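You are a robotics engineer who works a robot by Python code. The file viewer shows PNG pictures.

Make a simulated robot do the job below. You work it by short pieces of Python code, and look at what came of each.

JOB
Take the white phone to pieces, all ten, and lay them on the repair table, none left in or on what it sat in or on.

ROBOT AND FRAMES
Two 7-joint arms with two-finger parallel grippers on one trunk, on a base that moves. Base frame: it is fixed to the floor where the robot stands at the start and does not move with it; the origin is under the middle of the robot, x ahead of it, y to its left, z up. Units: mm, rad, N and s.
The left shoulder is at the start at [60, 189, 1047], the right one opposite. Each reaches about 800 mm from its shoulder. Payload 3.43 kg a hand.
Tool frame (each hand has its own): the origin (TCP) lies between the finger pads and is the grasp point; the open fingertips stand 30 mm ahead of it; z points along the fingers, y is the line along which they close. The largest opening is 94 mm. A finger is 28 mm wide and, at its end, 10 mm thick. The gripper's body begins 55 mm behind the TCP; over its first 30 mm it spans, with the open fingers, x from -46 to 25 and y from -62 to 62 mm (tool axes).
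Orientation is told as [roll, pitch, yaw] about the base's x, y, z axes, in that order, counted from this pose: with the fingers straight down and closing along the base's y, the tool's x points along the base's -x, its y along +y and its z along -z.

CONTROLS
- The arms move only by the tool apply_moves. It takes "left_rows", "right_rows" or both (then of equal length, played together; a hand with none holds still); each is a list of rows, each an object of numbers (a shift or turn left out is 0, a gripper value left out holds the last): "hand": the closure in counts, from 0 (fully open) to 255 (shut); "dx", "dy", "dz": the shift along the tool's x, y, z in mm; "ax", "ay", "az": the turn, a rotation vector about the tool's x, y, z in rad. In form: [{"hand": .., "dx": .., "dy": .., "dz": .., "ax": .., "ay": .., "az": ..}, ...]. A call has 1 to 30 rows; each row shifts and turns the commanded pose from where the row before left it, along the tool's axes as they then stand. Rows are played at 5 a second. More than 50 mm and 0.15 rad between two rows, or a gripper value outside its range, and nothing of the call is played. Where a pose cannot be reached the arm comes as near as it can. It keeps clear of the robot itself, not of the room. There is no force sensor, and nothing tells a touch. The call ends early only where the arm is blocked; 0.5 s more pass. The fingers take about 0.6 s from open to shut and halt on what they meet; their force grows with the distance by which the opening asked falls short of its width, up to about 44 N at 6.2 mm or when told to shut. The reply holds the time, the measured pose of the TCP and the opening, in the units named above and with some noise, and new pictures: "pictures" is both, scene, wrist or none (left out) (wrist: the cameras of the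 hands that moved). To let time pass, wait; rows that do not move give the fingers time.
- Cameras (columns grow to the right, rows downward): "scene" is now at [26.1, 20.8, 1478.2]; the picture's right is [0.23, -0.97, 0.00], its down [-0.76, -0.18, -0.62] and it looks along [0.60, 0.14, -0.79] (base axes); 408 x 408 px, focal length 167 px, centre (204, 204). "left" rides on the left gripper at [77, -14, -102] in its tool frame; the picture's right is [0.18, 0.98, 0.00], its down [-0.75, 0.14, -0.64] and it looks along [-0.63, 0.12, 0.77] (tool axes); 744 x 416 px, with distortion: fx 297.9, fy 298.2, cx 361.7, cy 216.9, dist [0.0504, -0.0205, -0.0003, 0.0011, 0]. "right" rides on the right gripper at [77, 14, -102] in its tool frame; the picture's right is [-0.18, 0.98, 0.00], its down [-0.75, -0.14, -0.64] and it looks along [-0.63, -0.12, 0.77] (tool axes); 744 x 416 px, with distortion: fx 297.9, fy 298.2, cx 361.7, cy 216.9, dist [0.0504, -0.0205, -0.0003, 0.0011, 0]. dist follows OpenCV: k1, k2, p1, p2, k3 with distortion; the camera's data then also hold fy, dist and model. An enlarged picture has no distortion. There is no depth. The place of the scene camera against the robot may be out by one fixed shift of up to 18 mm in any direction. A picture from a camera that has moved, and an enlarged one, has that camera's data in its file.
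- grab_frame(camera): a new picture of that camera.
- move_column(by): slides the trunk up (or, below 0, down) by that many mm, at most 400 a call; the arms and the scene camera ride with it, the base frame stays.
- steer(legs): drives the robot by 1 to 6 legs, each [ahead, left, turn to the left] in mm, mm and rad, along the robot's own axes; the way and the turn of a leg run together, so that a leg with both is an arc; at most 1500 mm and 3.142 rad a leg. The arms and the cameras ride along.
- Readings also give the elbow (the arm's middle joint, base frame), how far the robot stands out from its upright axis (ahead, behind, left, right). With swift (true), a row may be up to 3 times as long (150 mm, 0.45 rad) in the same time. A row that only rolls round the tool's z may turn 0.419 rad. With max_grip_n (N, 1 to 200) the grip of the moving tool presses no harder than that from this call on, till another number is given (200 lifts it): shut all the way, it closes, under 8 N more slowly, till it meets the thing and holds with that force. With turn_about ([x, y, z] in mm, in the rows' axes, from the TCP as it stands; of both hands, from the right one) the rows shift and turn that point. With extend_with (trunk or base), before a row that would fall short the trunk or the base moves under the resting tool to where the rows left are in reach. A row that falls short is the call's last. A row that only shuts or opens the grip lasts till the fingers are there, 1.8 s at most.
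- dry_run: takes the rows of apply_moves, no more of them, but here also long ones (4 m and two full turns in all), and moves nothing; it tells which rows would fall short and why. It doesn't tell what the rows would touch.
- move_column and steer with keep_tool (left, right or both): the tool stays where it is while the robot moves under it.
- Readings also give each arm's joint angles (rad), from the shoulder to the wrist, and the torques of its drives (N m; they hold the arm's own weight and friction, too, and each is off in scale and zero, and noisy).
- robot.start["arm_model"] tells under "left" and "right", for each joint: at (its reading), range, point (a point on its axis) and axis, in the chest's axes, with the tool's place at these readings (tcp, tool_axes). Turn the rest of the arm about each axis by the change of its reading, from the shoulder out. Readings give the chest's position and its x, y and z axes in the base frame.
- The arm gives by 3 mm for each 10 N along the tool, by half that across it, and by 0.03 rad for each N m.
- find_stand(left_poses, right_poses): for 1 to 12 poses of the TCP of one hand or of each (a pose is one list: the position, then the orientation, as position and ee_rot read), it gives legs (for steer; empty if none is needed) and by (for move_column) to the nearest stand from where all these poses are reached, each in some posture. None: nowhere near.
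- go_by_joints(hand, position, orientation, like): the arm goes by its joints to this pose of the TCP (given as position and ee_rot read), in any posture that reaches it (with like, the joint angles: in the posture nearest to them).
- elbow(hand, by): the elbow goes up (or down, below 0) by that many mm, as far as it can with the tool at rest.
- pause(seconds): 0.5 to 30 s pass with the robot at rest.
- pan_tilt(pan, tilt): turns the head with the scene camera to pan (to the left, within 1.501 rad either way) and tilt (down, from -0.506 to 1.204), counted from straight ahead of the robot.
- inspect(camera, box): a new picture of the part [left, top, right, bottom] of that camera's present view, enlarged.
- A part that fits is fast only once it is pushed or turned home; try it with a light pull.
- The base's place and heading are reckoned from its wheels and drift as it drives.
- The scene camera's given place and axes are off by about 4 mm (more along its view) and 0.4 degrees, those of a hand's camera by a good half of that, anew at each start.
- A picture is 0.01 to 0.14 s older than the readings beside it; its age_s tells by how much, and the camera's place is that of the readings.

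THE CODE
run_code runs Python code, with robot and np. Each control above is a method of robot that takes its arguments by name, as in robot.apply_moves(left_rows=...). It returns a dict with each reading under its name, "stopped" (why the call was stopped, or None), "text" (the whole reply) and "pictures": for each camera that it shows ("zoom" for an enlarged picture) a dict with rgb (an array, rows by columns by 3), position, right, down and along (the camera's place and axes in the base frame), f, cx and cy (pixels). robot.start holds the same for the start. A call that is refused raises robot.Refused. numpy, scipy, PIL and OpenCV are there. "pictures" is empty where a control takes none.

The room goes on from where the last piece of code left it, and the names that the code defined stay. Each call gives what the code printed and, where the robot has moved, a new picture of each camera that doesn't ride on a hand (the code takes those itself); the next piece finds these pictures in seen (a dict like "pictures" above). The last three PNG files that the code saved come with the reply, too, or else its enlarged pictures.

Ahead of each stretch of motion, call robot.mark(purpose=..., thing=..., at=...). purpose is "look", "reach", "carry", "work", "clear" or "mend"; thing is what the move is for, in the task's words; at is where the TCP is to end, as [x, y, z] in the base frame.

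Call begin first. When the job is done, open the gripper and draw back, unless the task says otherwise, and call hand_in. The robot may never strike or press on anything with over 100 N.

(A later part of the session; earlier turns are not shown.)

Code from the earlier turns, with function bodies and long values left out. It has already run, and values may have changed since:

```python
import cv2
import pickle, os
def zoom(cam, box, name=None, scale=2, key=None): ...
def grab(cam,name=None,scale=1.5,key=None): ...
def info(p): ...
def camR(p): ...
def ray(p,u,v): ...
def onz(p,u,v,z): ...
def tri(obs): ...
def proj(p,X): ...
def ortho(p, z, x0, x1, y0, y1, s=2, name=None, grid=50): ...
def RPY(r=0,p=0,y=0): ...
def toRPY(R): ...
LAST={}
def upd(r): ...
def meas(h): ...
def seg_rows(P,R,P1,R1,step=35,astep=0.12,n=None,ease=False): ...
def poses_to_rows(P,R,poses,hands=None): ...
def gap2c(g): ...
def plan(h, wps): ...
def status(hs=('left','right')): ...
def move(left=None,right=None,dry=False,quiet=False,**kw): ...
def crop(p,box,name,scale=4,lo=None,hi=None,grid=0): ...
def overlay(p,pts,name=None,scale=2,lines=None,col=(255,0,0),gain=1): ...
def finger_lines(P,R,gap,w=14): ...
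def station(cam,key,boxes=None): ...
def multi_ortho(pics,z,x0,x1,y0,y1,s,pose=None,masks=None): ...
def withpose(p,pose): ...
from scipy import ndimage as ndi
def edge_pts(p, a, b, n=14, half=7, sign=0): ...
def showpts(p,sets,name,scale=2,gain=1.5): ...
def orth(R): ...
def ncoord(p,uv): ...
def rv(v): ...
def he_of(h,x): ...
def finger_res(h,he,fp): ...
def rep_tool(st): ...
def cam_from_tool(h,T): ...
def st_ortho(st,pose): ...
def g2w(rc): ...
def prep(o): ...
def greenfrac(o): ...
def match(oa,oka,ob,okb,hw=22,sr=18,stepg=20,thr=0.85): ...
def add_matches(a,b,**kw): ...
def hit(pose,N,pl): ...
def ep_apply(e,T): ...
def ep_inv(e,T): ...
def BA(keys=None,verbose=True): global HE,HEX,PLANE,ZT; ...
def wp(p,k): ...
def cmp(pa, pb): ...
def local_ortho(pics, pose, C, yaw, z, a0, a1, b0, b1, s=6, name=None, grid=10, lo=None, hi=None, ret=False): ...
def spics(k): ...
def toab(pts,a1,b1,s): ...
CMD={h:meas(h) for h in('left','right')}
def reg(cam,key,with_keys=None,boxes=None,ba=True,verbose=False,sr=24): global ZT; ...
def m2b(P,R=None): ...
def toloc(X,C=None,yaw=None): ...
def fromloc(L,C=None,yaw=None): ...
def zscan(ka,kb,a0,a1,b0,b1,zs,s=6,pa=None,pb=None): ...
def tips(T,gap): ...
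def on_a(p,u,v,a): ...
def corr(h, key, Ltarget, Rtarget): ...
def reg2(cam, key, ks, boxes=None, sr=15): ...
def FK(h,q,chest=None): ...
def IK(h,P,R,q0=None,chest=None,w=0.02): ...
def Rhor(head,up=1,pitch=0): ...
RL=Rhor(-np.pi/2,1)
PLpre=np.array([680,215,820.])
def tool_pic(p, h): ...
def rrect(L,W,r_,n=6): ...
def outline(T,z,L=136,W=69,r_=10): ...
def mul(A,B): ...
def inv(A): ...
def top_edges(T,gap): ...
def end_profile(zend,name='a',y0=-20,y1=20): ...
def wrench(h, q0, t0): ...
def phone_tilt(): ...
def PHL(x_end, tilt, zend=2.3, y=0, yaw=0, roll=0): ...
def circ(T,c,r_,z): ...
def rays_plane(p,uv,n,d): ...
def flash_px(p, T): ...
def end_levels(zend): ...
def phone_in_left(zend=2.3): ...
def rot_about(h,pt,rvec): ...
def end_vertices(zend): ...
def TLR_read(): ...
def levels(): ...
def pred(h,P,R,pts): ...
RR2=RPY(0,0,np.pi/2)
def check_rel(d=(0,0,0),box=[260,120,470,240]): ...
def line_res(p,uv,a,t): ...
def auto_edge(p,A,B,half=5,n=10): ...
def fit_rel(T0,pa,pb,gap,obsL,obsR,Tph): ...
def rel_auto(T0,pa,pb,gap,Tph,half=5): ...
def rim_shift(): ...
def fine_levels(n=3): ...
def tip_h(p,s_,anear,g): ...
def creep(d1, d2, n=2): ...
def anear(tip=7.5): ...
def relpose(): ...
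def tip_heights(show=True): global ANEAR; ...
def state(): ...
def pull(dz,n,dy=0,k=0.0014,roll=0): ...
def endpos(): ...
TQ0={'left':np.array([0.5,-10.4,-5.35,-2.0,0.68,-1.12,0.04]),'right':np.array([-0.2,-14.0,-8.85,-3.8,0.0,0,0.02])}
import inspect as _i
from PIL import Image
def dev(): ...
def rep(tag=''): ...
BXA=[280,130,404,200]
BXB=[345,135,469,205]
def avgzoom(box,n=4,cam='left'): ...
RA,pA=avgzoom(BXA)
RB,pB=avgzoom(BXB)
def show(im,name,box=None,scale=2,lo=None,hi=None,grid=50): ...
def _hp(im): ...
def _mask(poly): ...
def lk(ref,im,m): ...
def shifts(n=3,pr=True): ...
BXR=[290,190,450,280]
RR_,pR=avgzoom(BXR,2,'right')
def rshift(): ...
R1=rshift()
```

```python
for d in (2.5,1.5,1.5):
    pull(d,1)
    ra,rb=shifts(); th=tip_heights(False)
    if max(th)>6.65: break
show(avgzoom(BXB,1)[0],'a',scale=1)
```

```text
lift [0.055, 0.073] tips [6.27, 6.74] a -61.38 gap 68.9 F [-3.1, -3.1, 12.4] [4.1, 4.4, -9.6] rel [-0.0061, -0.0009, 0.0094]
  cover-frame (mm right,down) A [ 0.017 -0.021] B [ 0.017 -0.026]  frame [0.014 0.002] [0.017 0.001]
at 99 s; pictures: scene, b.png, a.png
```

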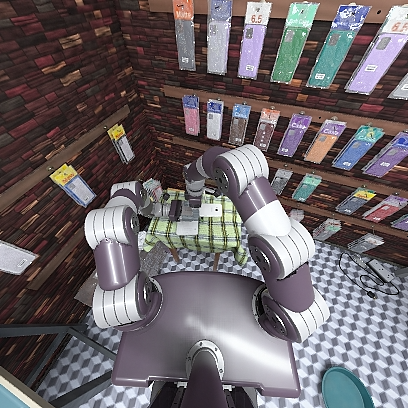

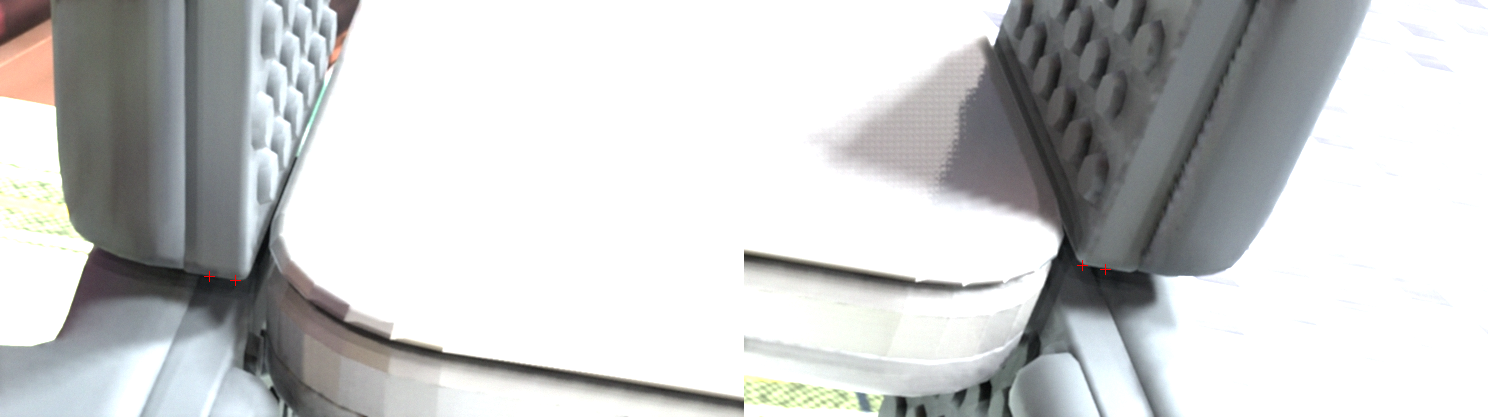

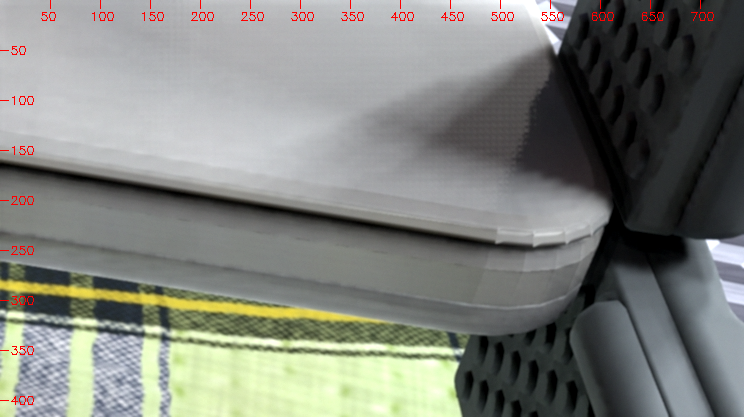

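```python
from scipy.spatial.transform import Rotation as _R
def rotvec(R): return _R.from_matrix(R).as_rotvec()
print('CMD L',CMD['left'][0],rotvec(CMD['left'][1]@RL.T),'CMD R',CMD['right'][0],rotvec(CMD['right'][1]@RR2.T))
def avgread(n=8):
    o={h:[[],[],[]] for h in('left','right')}
    for i in range(n):
        r=robot.inspect(camera='scene',box=[100,100,110,110])
        for h in o:
            if h+'_position' not in r: return None
            o[h][0].append(r[h+'_position']); o[h][1].append(rotvec(RPY(*r[h+'_ee_rot'])@CMD[h][1].T) if True else 0); o[h][2].append(r[h+'_joint torques'])
    return o
r=robot.grab_frame(camera='scene'); print([k for k in r.keys()])
import dis
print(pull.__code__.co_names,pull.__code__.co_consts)
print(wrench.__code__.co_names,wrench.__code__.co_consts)
for h in ('left','right'):
    P,R=meas(h); print(h,P-CMD[h][0],rotvec(R@CMD[h][1].T),wrench(h,None,TQ0[h]))
Image.fromarray(r['pictures']['scene']['rgb']).save('a.png')
```

```text
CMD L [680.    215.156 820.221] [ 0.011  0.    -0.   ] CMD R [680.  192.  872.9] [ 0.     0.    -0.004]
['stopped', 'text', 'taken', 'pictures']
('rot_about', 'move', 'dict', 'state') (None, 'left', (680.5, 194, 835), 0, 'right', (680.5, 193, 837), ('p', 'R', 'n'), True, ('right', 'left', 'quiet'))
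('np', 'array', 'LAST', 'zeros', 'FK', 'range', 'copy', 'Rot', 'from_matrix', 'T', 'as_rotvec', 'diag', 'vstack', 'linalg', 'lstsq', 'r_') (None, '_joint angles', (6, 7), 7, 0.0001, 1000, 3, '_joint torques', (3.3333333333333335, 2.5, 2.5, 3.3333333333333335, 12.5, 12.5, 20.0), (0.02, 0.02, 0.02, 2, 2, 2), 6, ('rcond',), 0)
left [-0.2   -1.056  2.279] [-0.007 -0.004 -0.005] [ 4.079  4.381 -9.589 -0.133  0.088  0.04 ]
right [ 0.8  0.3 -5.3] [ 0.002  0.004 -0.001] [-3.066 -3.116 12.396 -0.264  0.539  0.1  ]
at 99 s; pictures: a.png
```

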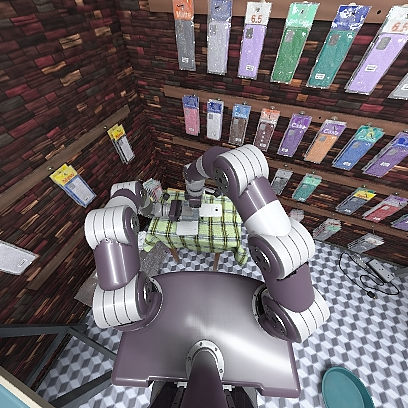

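```python
def rotabout(P,R,pt,rvec):
    Q=_R.from_rotvec(rvec).as_matrix(); pt=np.array(pt,float)
    return pt+Q@(P-pt),Q@R
def pull2(dz,n,dx=0,dy=None,k=0.0014,roll=None,show_=True):
    dy=0.15*dz if dy is None else dy; roll=-0.0011*dz if roll is None else roll
    Pl,Rl=rotabout(*CMD['left'],(680.5,194,835),[k*dz,0,0])
    Pr,Rr=rotabout(*CMD['right'],CMD['right'][0]+np.array([0,0,-29]),[0,roll,0]); Pr=Pr+np.array([dx,dy,dz])
    move(left=[dict(p=Pl,R=Rl,n=n)],right=[dict(p=Pr,R=Rr,n=n)],quiet=True)
    return look2()
def look2():
    th=tip_heights(False); ra,rb=shifts(2,False)
    wl=wrench('left',None,TQ0['left']); wr=wrench('right',None,TQ0['right'])
    print('tips',th,'gap',LAST['right_finger_gap'],'lift',np.round([-ra[1]/.85,-rb[1]/.85],3),'F',np.round((wr[:3]-wl[:3])/2,1),'ML',np.round(wl[3:],2),'MR',np.round(wr[3:],2),'zc',round(CMD['right'][0][2],1))
    return th,ra,rb
robot.mark(purpose='work',thing='back cover of the white phone',at=[682,196,890])
move(right=[dict(d=[0,0,0],n=2,gap=0)],quiet=True,max_grip_n=200); look2()
th,ra,rb=pull2(5,3,dx=2,dy=2.5,roll=-0.009)
show(avgzoom(BXB,1)[0],'a',scale=1)
```

```text
tips [6.27 6.77] gap 68.6 lift [0.022 0.038] F [-5.  -3.4 10.9] ML [0.07 0.14 0.32] MR [-0.25 -0.06  0.02] zc 872.9
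tips [6.25 6.74] gap 68.6 lift [0.035 0.035] F [-0.8 -1.  15.6] ML [ 0.44  0.09 -0.09] MR [-0.11  0.58 -0.04] zc 877.9
at 101 s; pictures: scene, a.png
```

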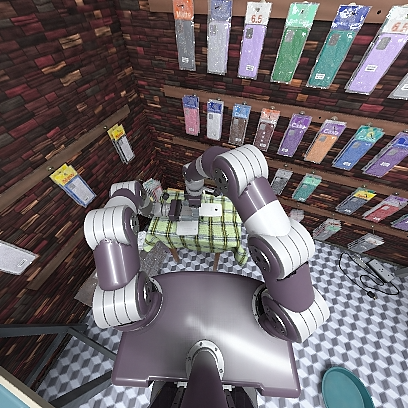

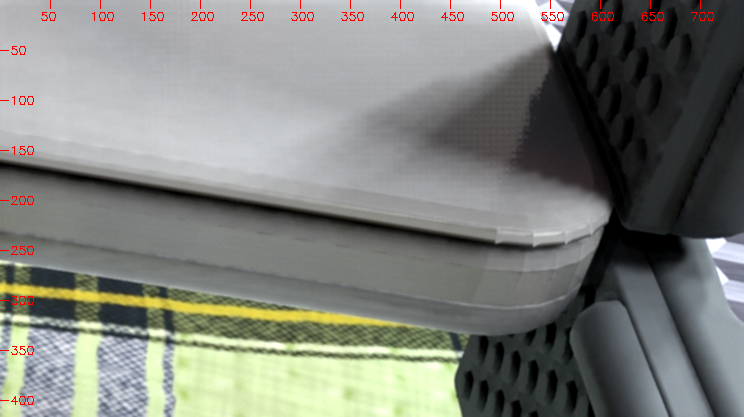

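```python
th0=np.array(th)
for d in (4,3,3,2.5,2.5):
    th,ra,rb=pull2(d,2)
    if np.max(np.abs(np.array(th)-th0))>0.22 or abs(ra[1])>0.2: break
show(avgzoom(BXB,1)[0],'a',scale=1); tip_heights(True)
```

```text
tips [6.29 6.77] gap 68.6 lift [0.058 0.049] F [-3.6 -0.3 20.2] ML [0.42 0.15 0.15] MR [-0.13  0.27 -0.  ] zc 881.9
tips [10.8 10.8] gap 0.0 lift [0.047 0.02 ] F [ 0.1 -0.1 -0.1] ML [ 0.06 -0.02 -0.01] MR [-0.17 -0.09 -0.03] zc 884.9
at 103 s; pictures: scene, a.png, b.png
```

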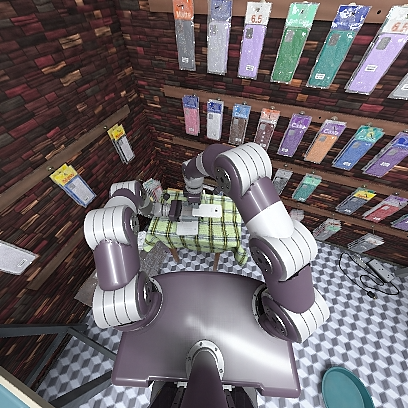

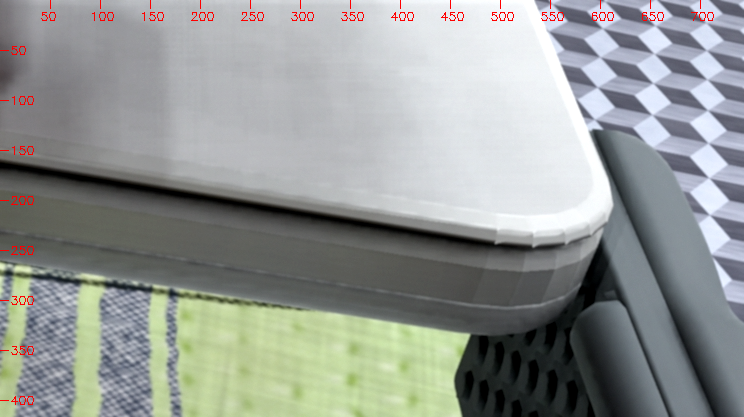

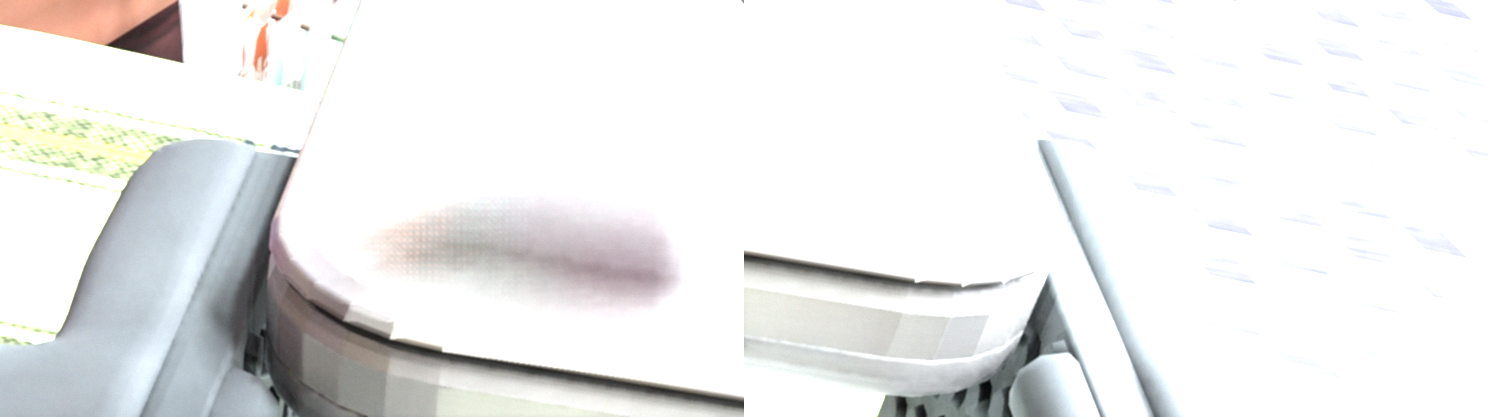

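```python
import glob
fs=sorted(glob.glob('*'),key=os.path.getmtime); print(len(fs),fs[-12:])
A1,_=avgzoom(BXA,6); B1,_=avgzoom(BXB,6)
def prof(im,x0,x1,y_at,slope,half=90):
    # mean profile across the end face, along lines parallel to the rim
    xs=np.arange(x0,x1); t=np.arange(-40,half+30,0.25)
    g=im.mean(2)
    Y=y_at+slope*(xs-x0)[None,:]+t[:,None]
    return t,ndi.map_coordinates(g,[Y,np.broadcast_to(xs,Y.shape)],order=3).mean(1)
# fit the rim line
g=RA.mean(2); xs=np.arange(260,730,10); ys=[]
for x in xs:
    y0=int(172+(x-250)*0.166); c=g[y0-8:y0+10,x-2:x+3].mean(1); ys.append(y0-8+np.argmin(c))
k_=np.polyfit(xs,ys,1); print(k_)
t,p0=prof(RA,260,730,np.polyval(k_,260),k_[0]); t,p1=prof(A1,260,730,np.polyval(k_,260),k_[0])
def plot(t,curves,name,H=500,Wd=1400):
    im=np.full((H,Wd,3),255,np.uint8); lo=min(c.min() for c in curves); hi=max(c.max() for c in curves)
    cols=[(255,0,0),(0,0,255),(0,150,0),(200,0,200),(0,0,0)]
    for v in range(int(np.ceil(t[0]/10))*10,int(t[-1])+1,10):
        x=int((v-t[0])/(t[-1]-t[0])*(Wd-1)); cv2.line(im,(x,0),(x,H),(225,225,225),1); cv2.putText(im,str(v),(x,H-5),0,0.4,(0,0,0),1)
    for c,col in zip(curves,cols):
        pts=np.stack([(t-t[0])/(t[-1]-t[0])*(Wd-1),(H-20)-(c-lo)/(hi-lo)*(H-30)],1)
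        cv2.polylines(im,[(pts*16).astype(np.int32)],False,col,1,cv2.LINE_AA,4)
    Image.fromarray(im).save(name+'.png')
plot(t,[p0,p1],'a')
show(np.vstack([RA[100:270,70:330],A1[100:270,70:330]]),'b',scale=3,grid=0)
show(np.vstack([RB[180:350,420:680],B1[180:350,420:680]]),'c',scale=3,grid=0)
```

```text
9 ['now.json', 'printed.txt', 'z.png', 'left.png', 'right.png', 'c.png', 'a.png', 'b.png', 'pics']
[  0.164 130.471]
at 103 s; pictures: a.png, b.png, c.png
```

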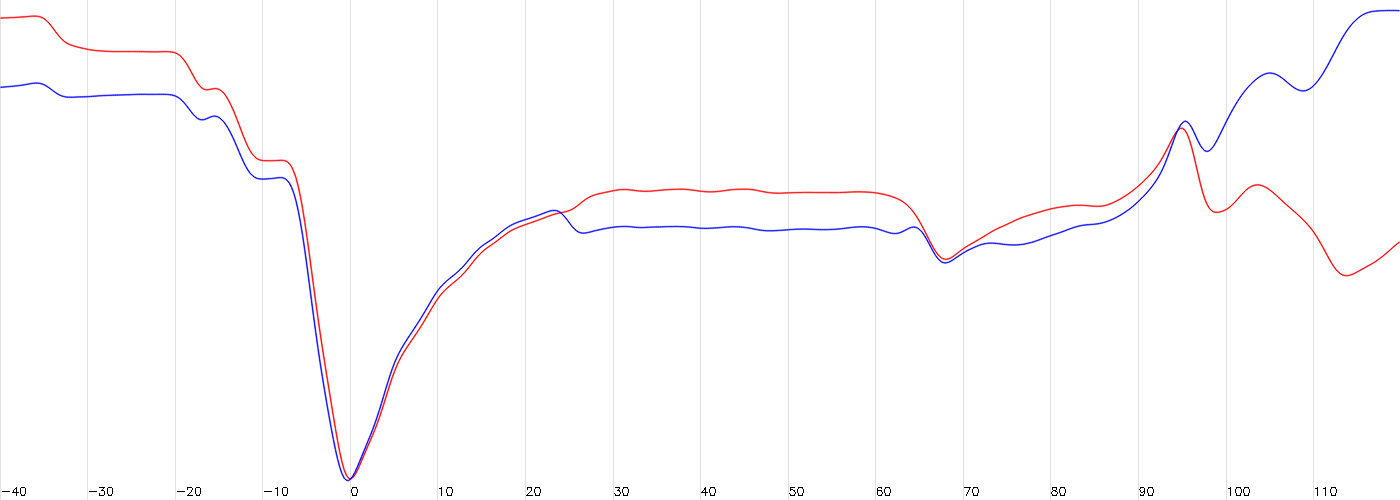

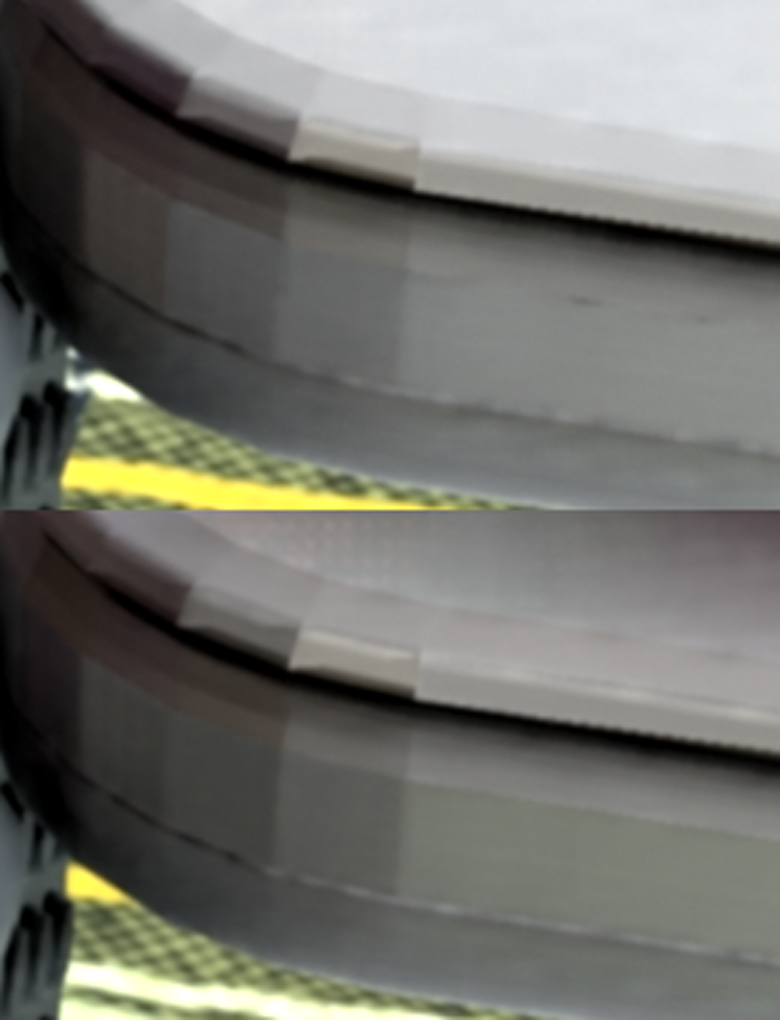

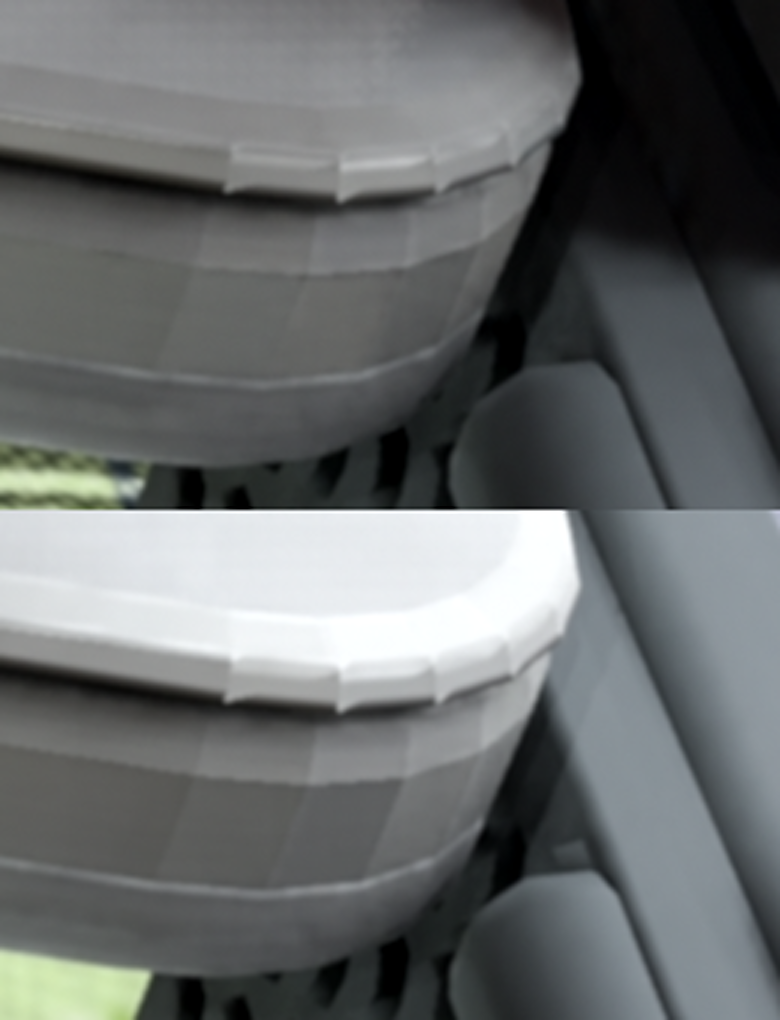

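```python
robot.mark(purpose='mend',thing='white phone',at=[680,95,850])
move(left=[dict(p=PLpre,R=RL,n=2),dict(d=[0,0,0],n=4)],right=[dict(p=[680,160,886],R=RR2,n=2,gap=78),dict(p=[680,105,878],n=2),dict(p=[680,95,866],n=2)],quiet=True,max_grip_n=200)
print(dev(),LAST['right_finger_gap'],LAST['left_finger_gap'])
pl=grab('left','a',2); pr=grab('right','b',2)
print(phone_in_left())
```

```text
{'left': array([ 1. , -0.9, -0.8]), 'right': array([ 0.6,  0.3, -0.7])} 78.1 68.3
chamfer edge [17.45 17.45] x_end 9.65 tilt,yaw [0.0006, -0.0041]
(np.float64(9.649999999999906), np.float64(0.0005643610530413129), np.float64(-0.004147982003909055))
at 105 s; pictures: scene, a.png, b.png
```

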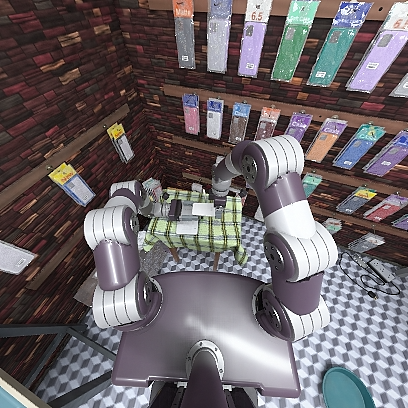

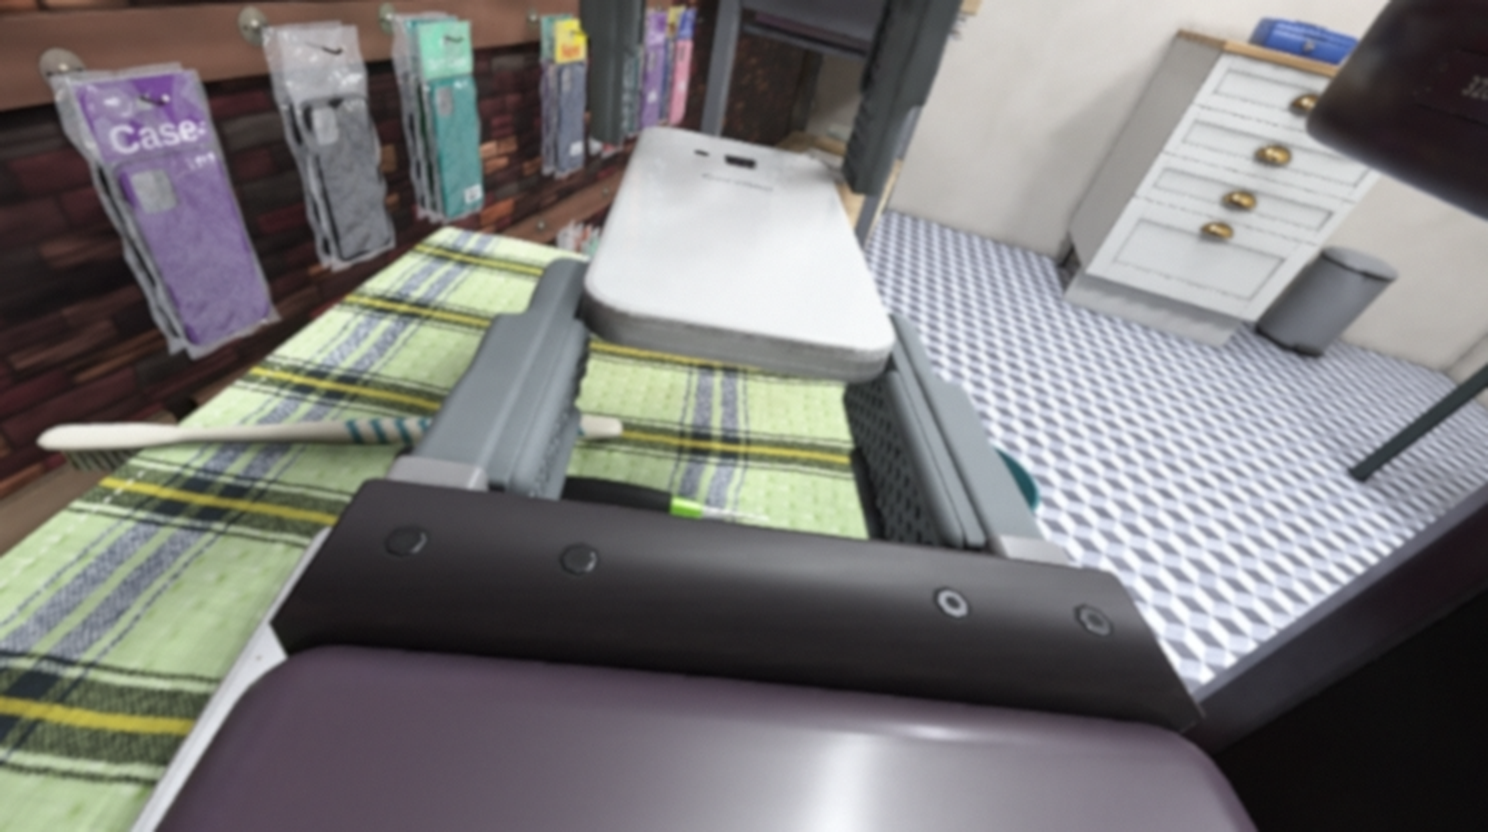

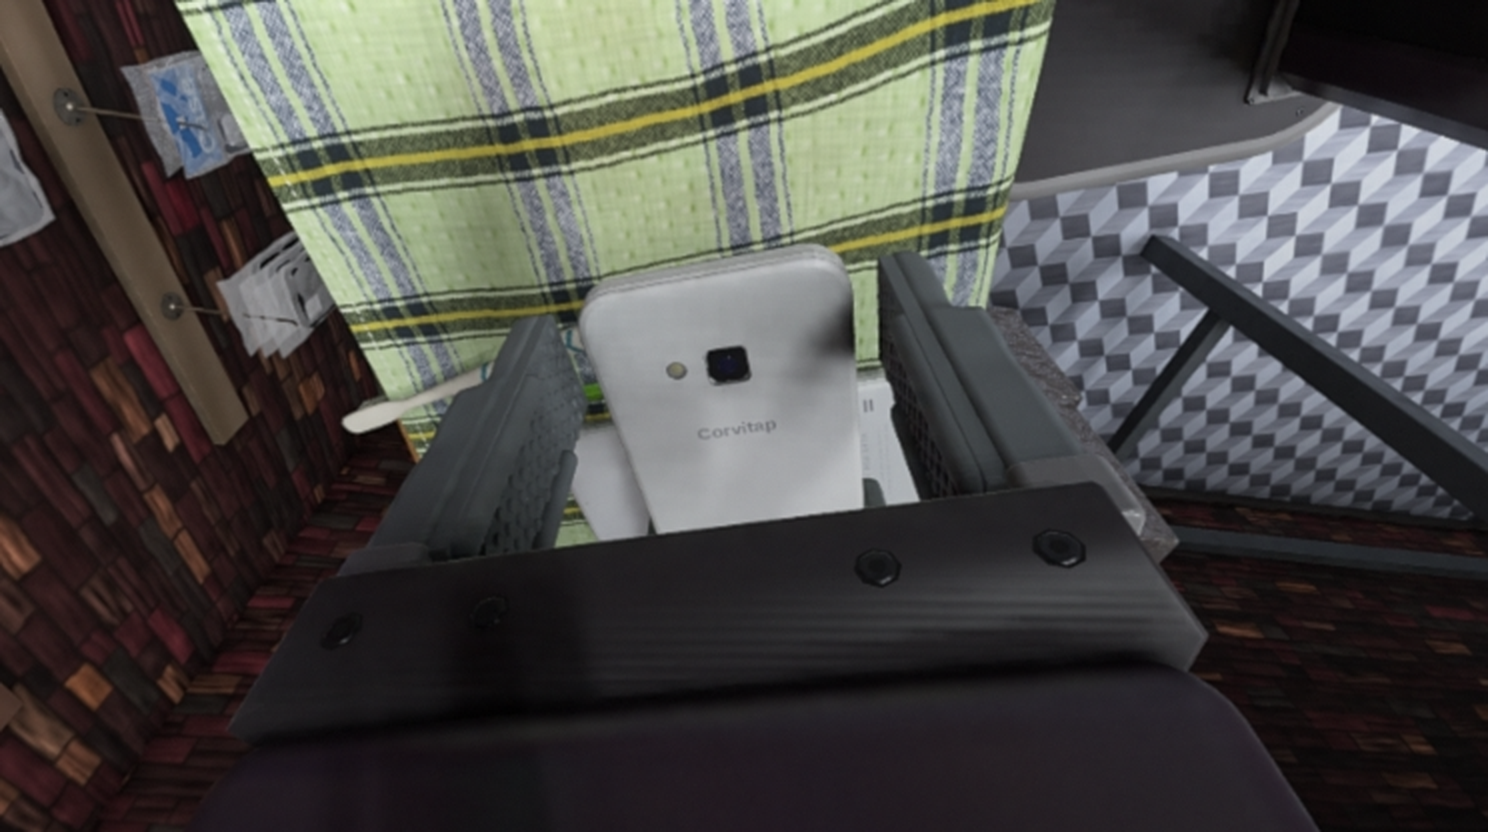

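```python
a,pa_=avgzoom([280,110,440,200],4,'right'); show(a,'a',grid=0)
a,pa_=avgzoom([280,122,364,169],4,'right'); show(a,'b',grid=0)
a,pa_=avgzoom([356,110,440,157],4,'right'); show(a,'c',grid=0)
```

```text
at 105 s; pictures: a.png, b.png, c.png
```

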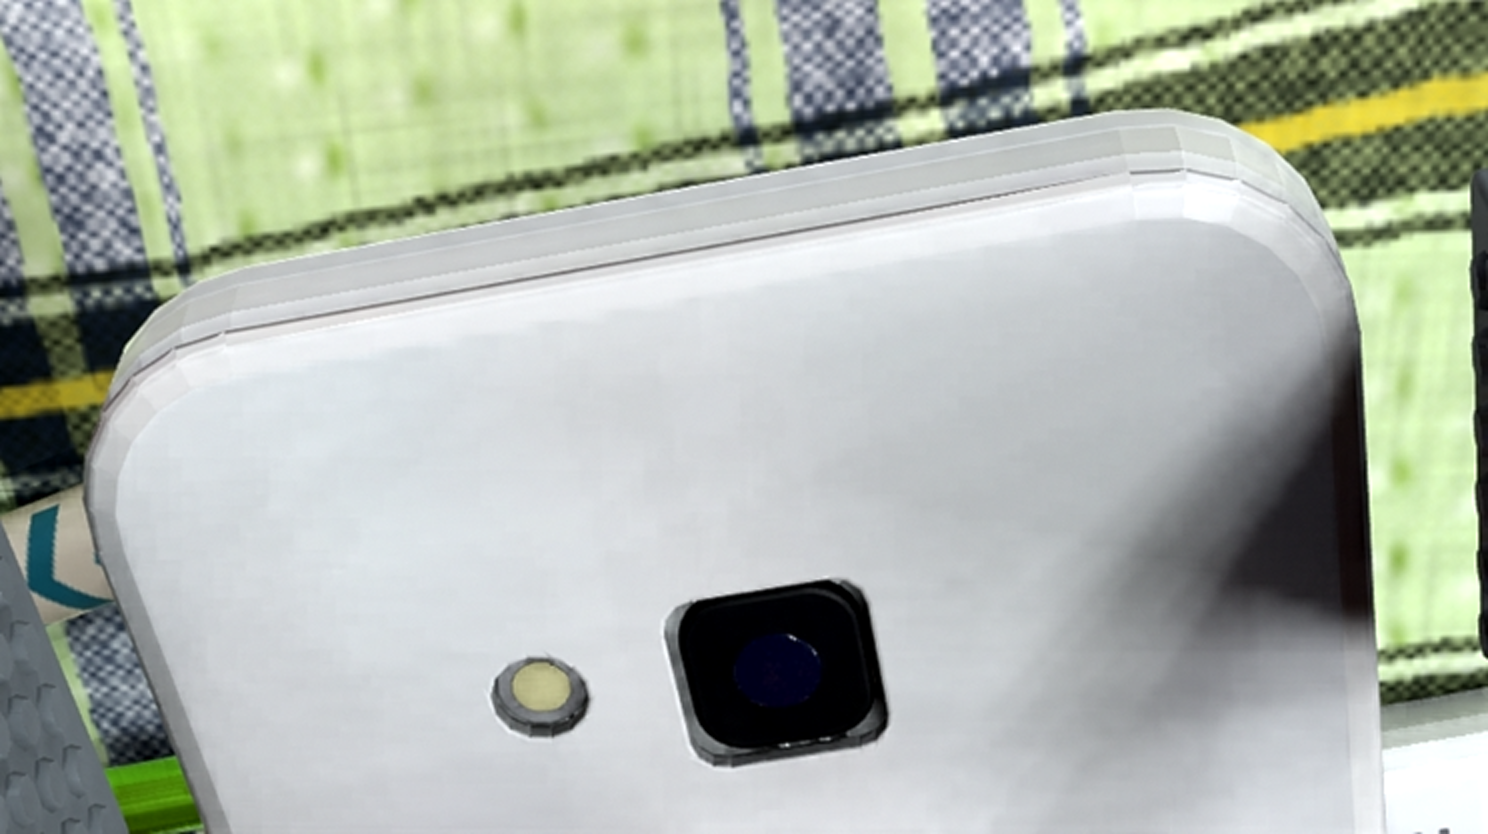

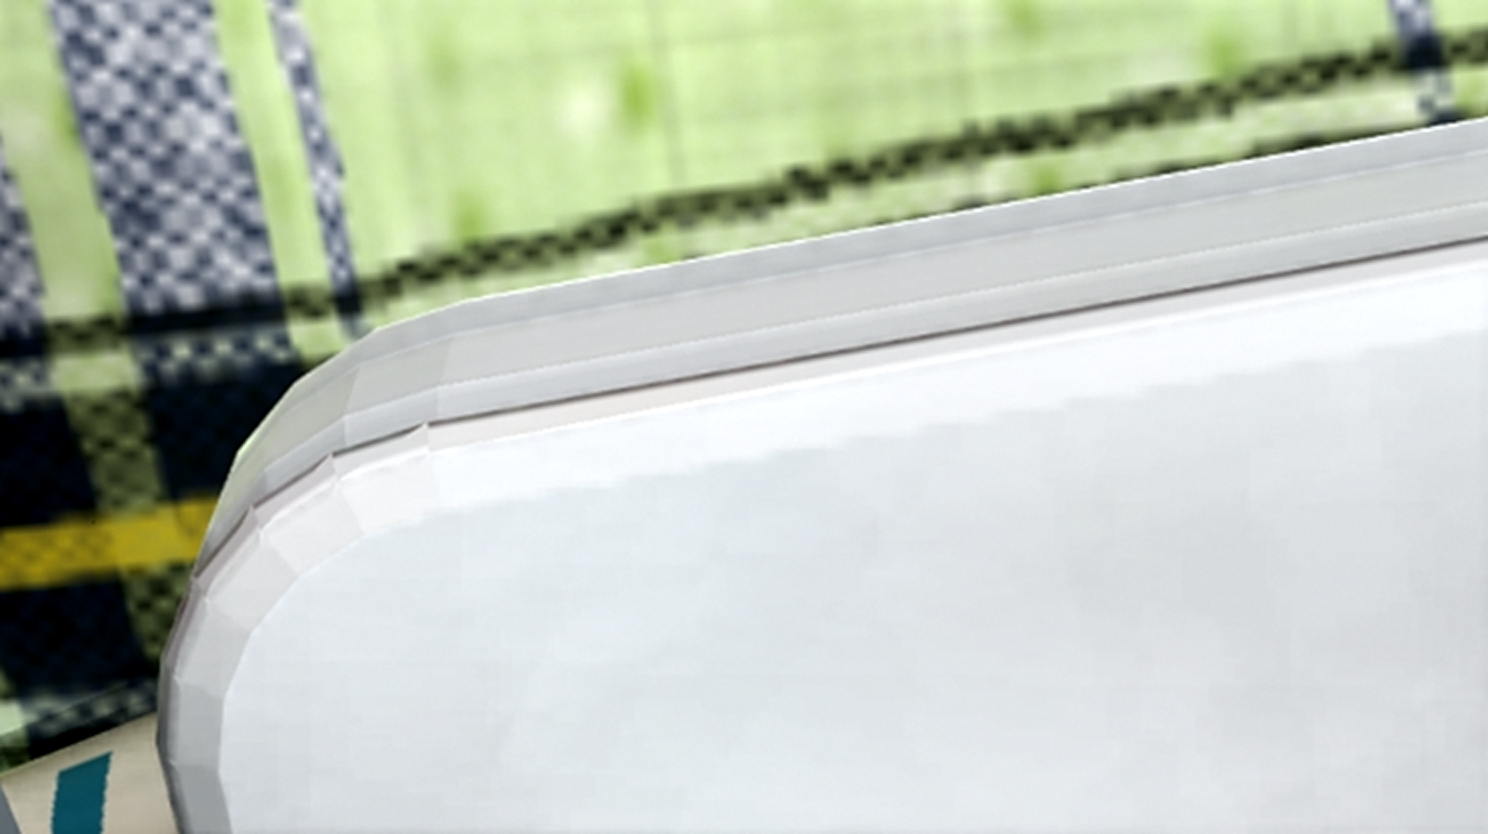

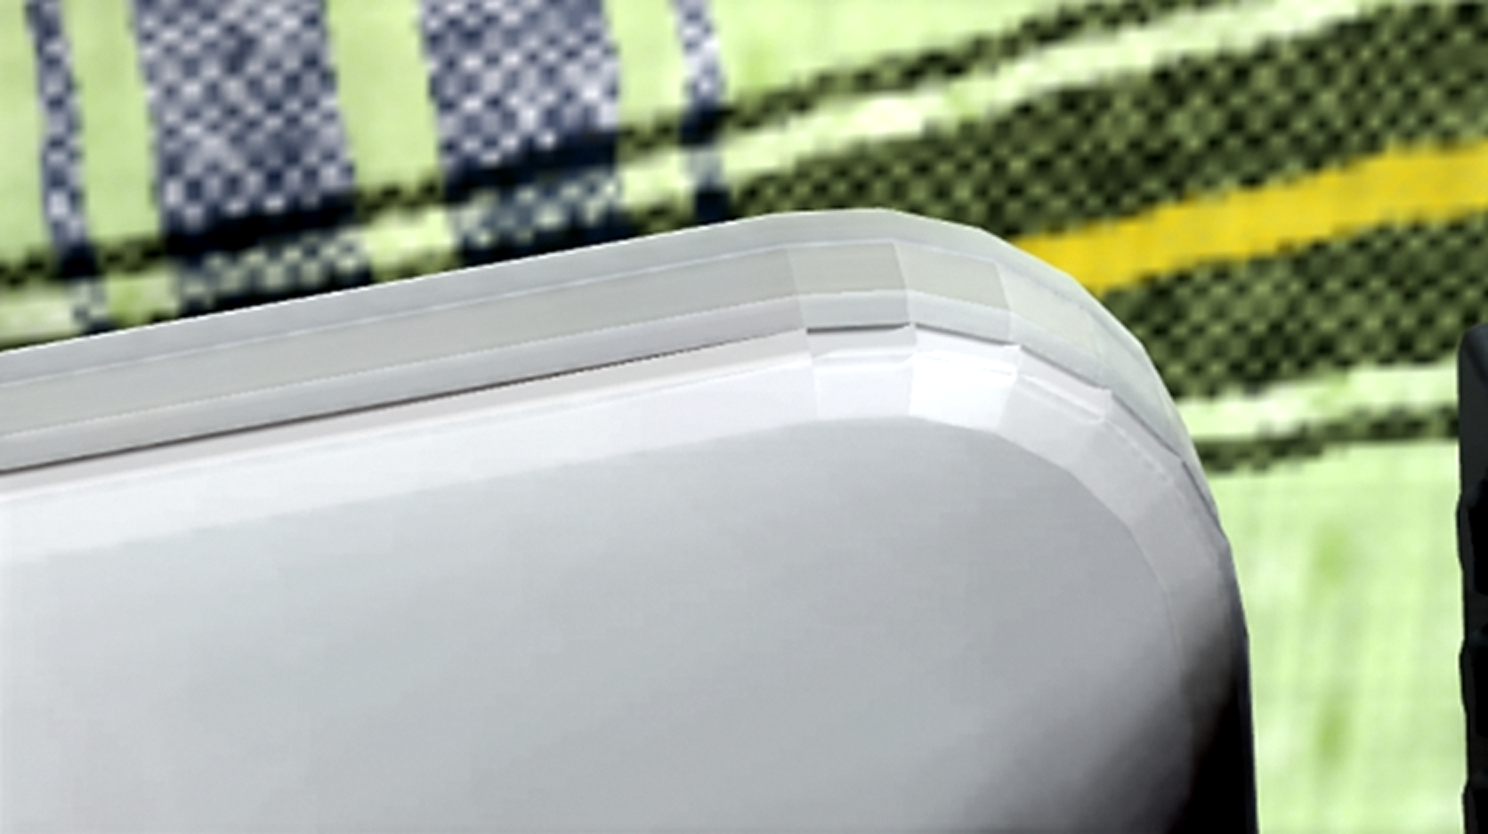

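```python
robot.mark(purpose='mend',thing='white phone',at=[680,141,850])
move(right=[dict(p=[680,95,851],n=2),dict(d=[0,0,0],n=1,gap=0)],quiet=True,max_grip_n=30)
print(LAST['right_finger_gap'],dev())
move(left=[dict(d=[0,0,0],n=1,gap=79),dict(d=[0,0,0],n=4)],right=[dict(d=[0,0,0],n=1),dict(d=[0,45,0],n=4)],quiet=True)
print(LAST['right_finger_gap'],LAST['left_finger_gap'],dev())
pl=grab('left','a',2); pr=grab('right','b',2)
```

```text
68.5 {'left': array([ 0.9, -0.6, -0.8]), 'right': array([-1.8, -0.5,  0.6])}
68.5 78.4 {'left': array([ 0.6, -1.1, -0.7]), 'right': array([-0.3,  0. ,  0.5])}
at 108 s; pictures: scene, a.png, b.png
```

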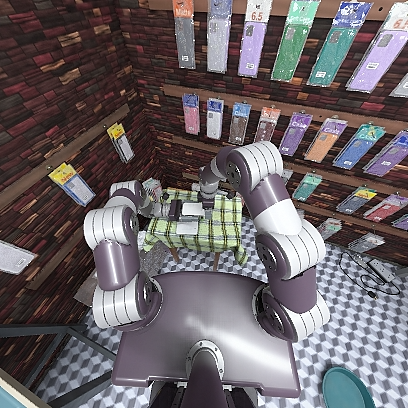

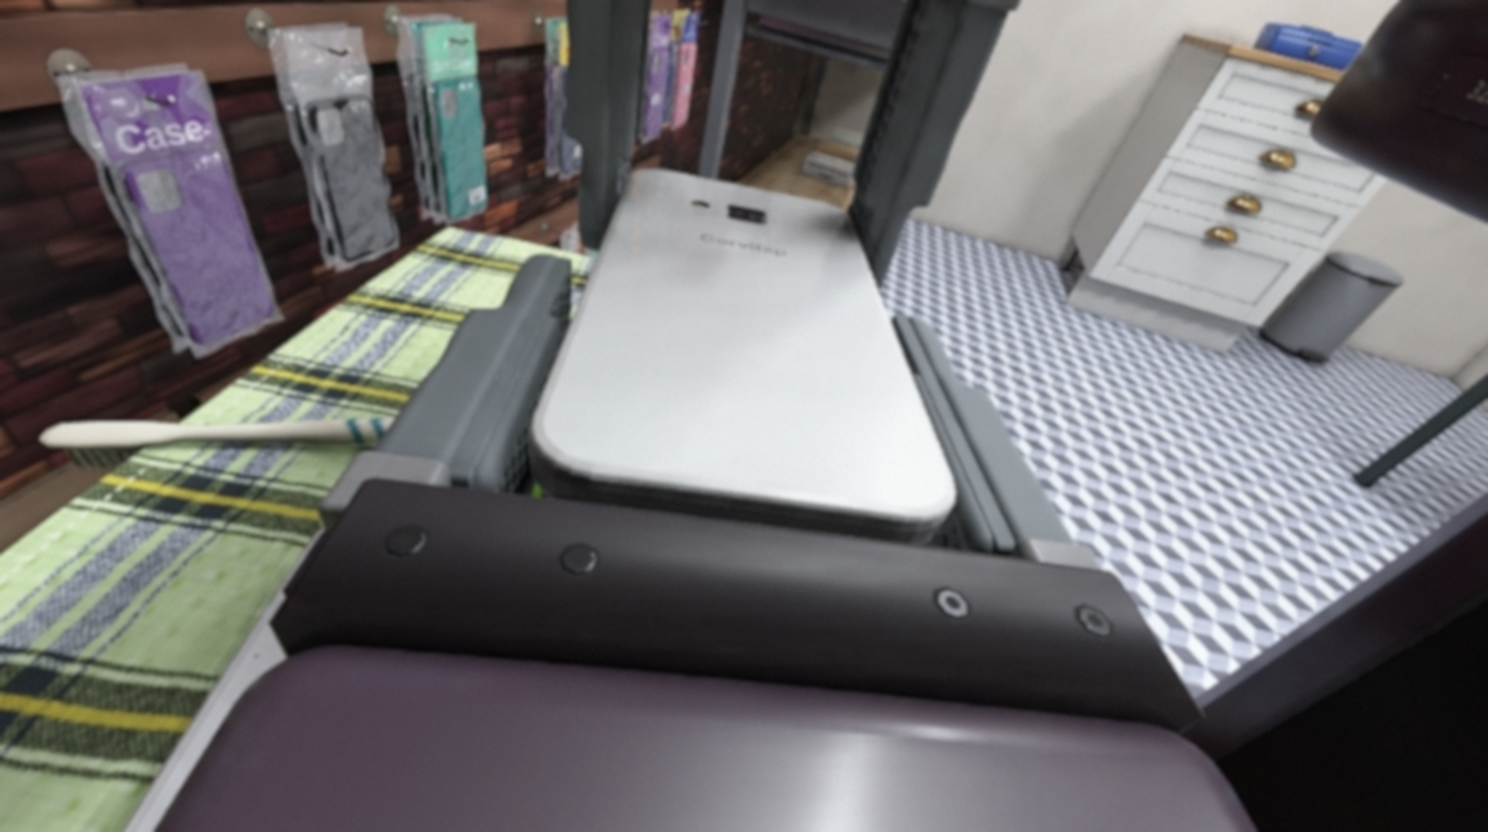

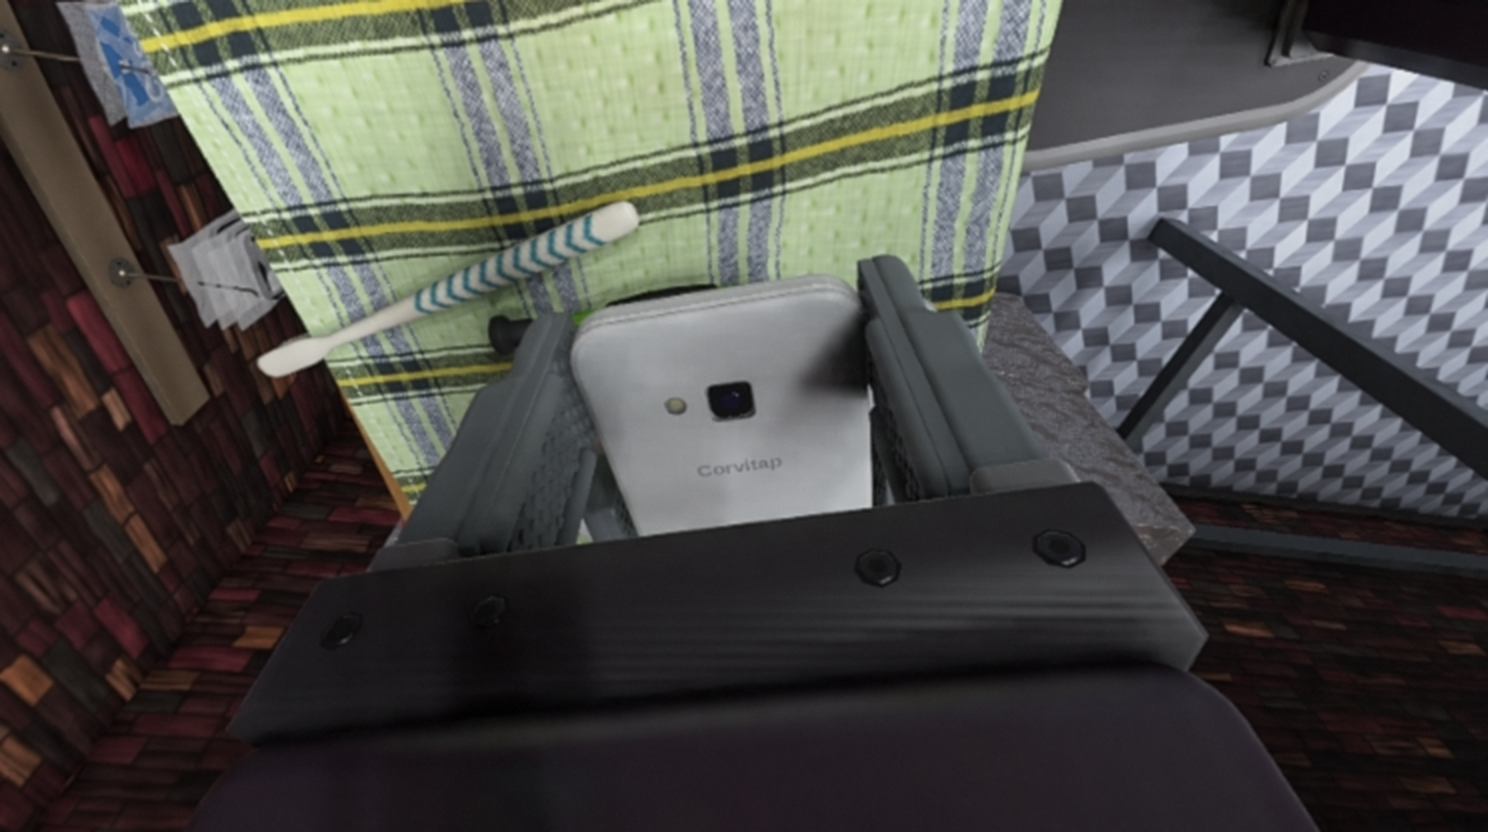

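```python
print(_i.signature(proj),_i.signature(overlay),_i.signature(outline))
def rrect(L,W,r,n=8,m=12):
    pts=[]
    for cx,cy,a0 in ((L/2-r,W/2-r,0),(-L/2+r,W/2-r,90),(-L/2+r,-W/2+r,180),(L/2-r,-W/2+r,270)):
        for t in np.linspace(a0,a0+90,n): pts.append((cx+r*np.cos(np.radians(t)),cy+r*np.sin(np.radians(t))))
    return np.array(pts)
def draw3(p,curves,name,scale=2,lo=None,hi=None,cols=None):
    im=p['rgb'].astype(np.float32)
    if lo is not None: im=np.clip((im-lo)/(hi-lo)*255,0,255)
    im=cv2.resize(im.astype(np.uint8),None,fx=scale,fy=scale,interpolation=cv2.INTER_CUBIC)
    cols=cols or [(255,0,0),(0,160,255),(0,200,0),(255,0,255),(255,160,0)]
    for i,c in enumerate(curves):
        uv=np.array([proj(p,x) for x in c])[:,:2]
        cv2.polylines(im,[((uv*scale-0.5)*16).astype(np.int32)],False,cols[i%len(cols)],1,cv2.LINE_AA,4)
    Image.fromarray(im).save(name+'.png')
def ring(T,L,W,r,z):
    q=rrect(L,W,r); q=np.vstack([q,q[:1]]); X=np.c_[q,np.full(len(q),z)]
    return X@T[1].T+T[0]
T=PHL(9.65,0.0006,2.4-45,0,-0.004); print(T)
im,p=avgzoom([220,70,560,280],3); p=tool_pic(p,'left'); p['rgb']=im.astype(np.uint8)
draw3(p,[ring(T,136,69,10,7.9),ring(T,136-4.6,69-4.6,7.7,9.3)],'a')
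print({k:v for k,v in p.items() if k!='rgb'})
```

```text
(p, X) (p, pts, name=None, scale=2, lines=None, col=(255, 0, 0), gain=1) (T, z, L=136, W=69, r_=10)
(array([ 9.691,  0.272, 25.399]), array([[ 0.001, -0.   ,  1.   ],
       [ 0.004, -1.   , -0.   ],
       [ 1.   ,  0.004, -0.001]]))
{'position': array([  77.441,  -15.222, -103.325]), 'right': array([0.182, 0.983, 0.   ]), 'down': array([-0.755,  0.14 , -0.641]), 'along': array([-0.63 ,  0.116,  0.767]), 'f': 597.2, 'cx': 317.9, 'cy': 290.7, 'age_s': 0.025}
at 108 s; pictures: a.png
```

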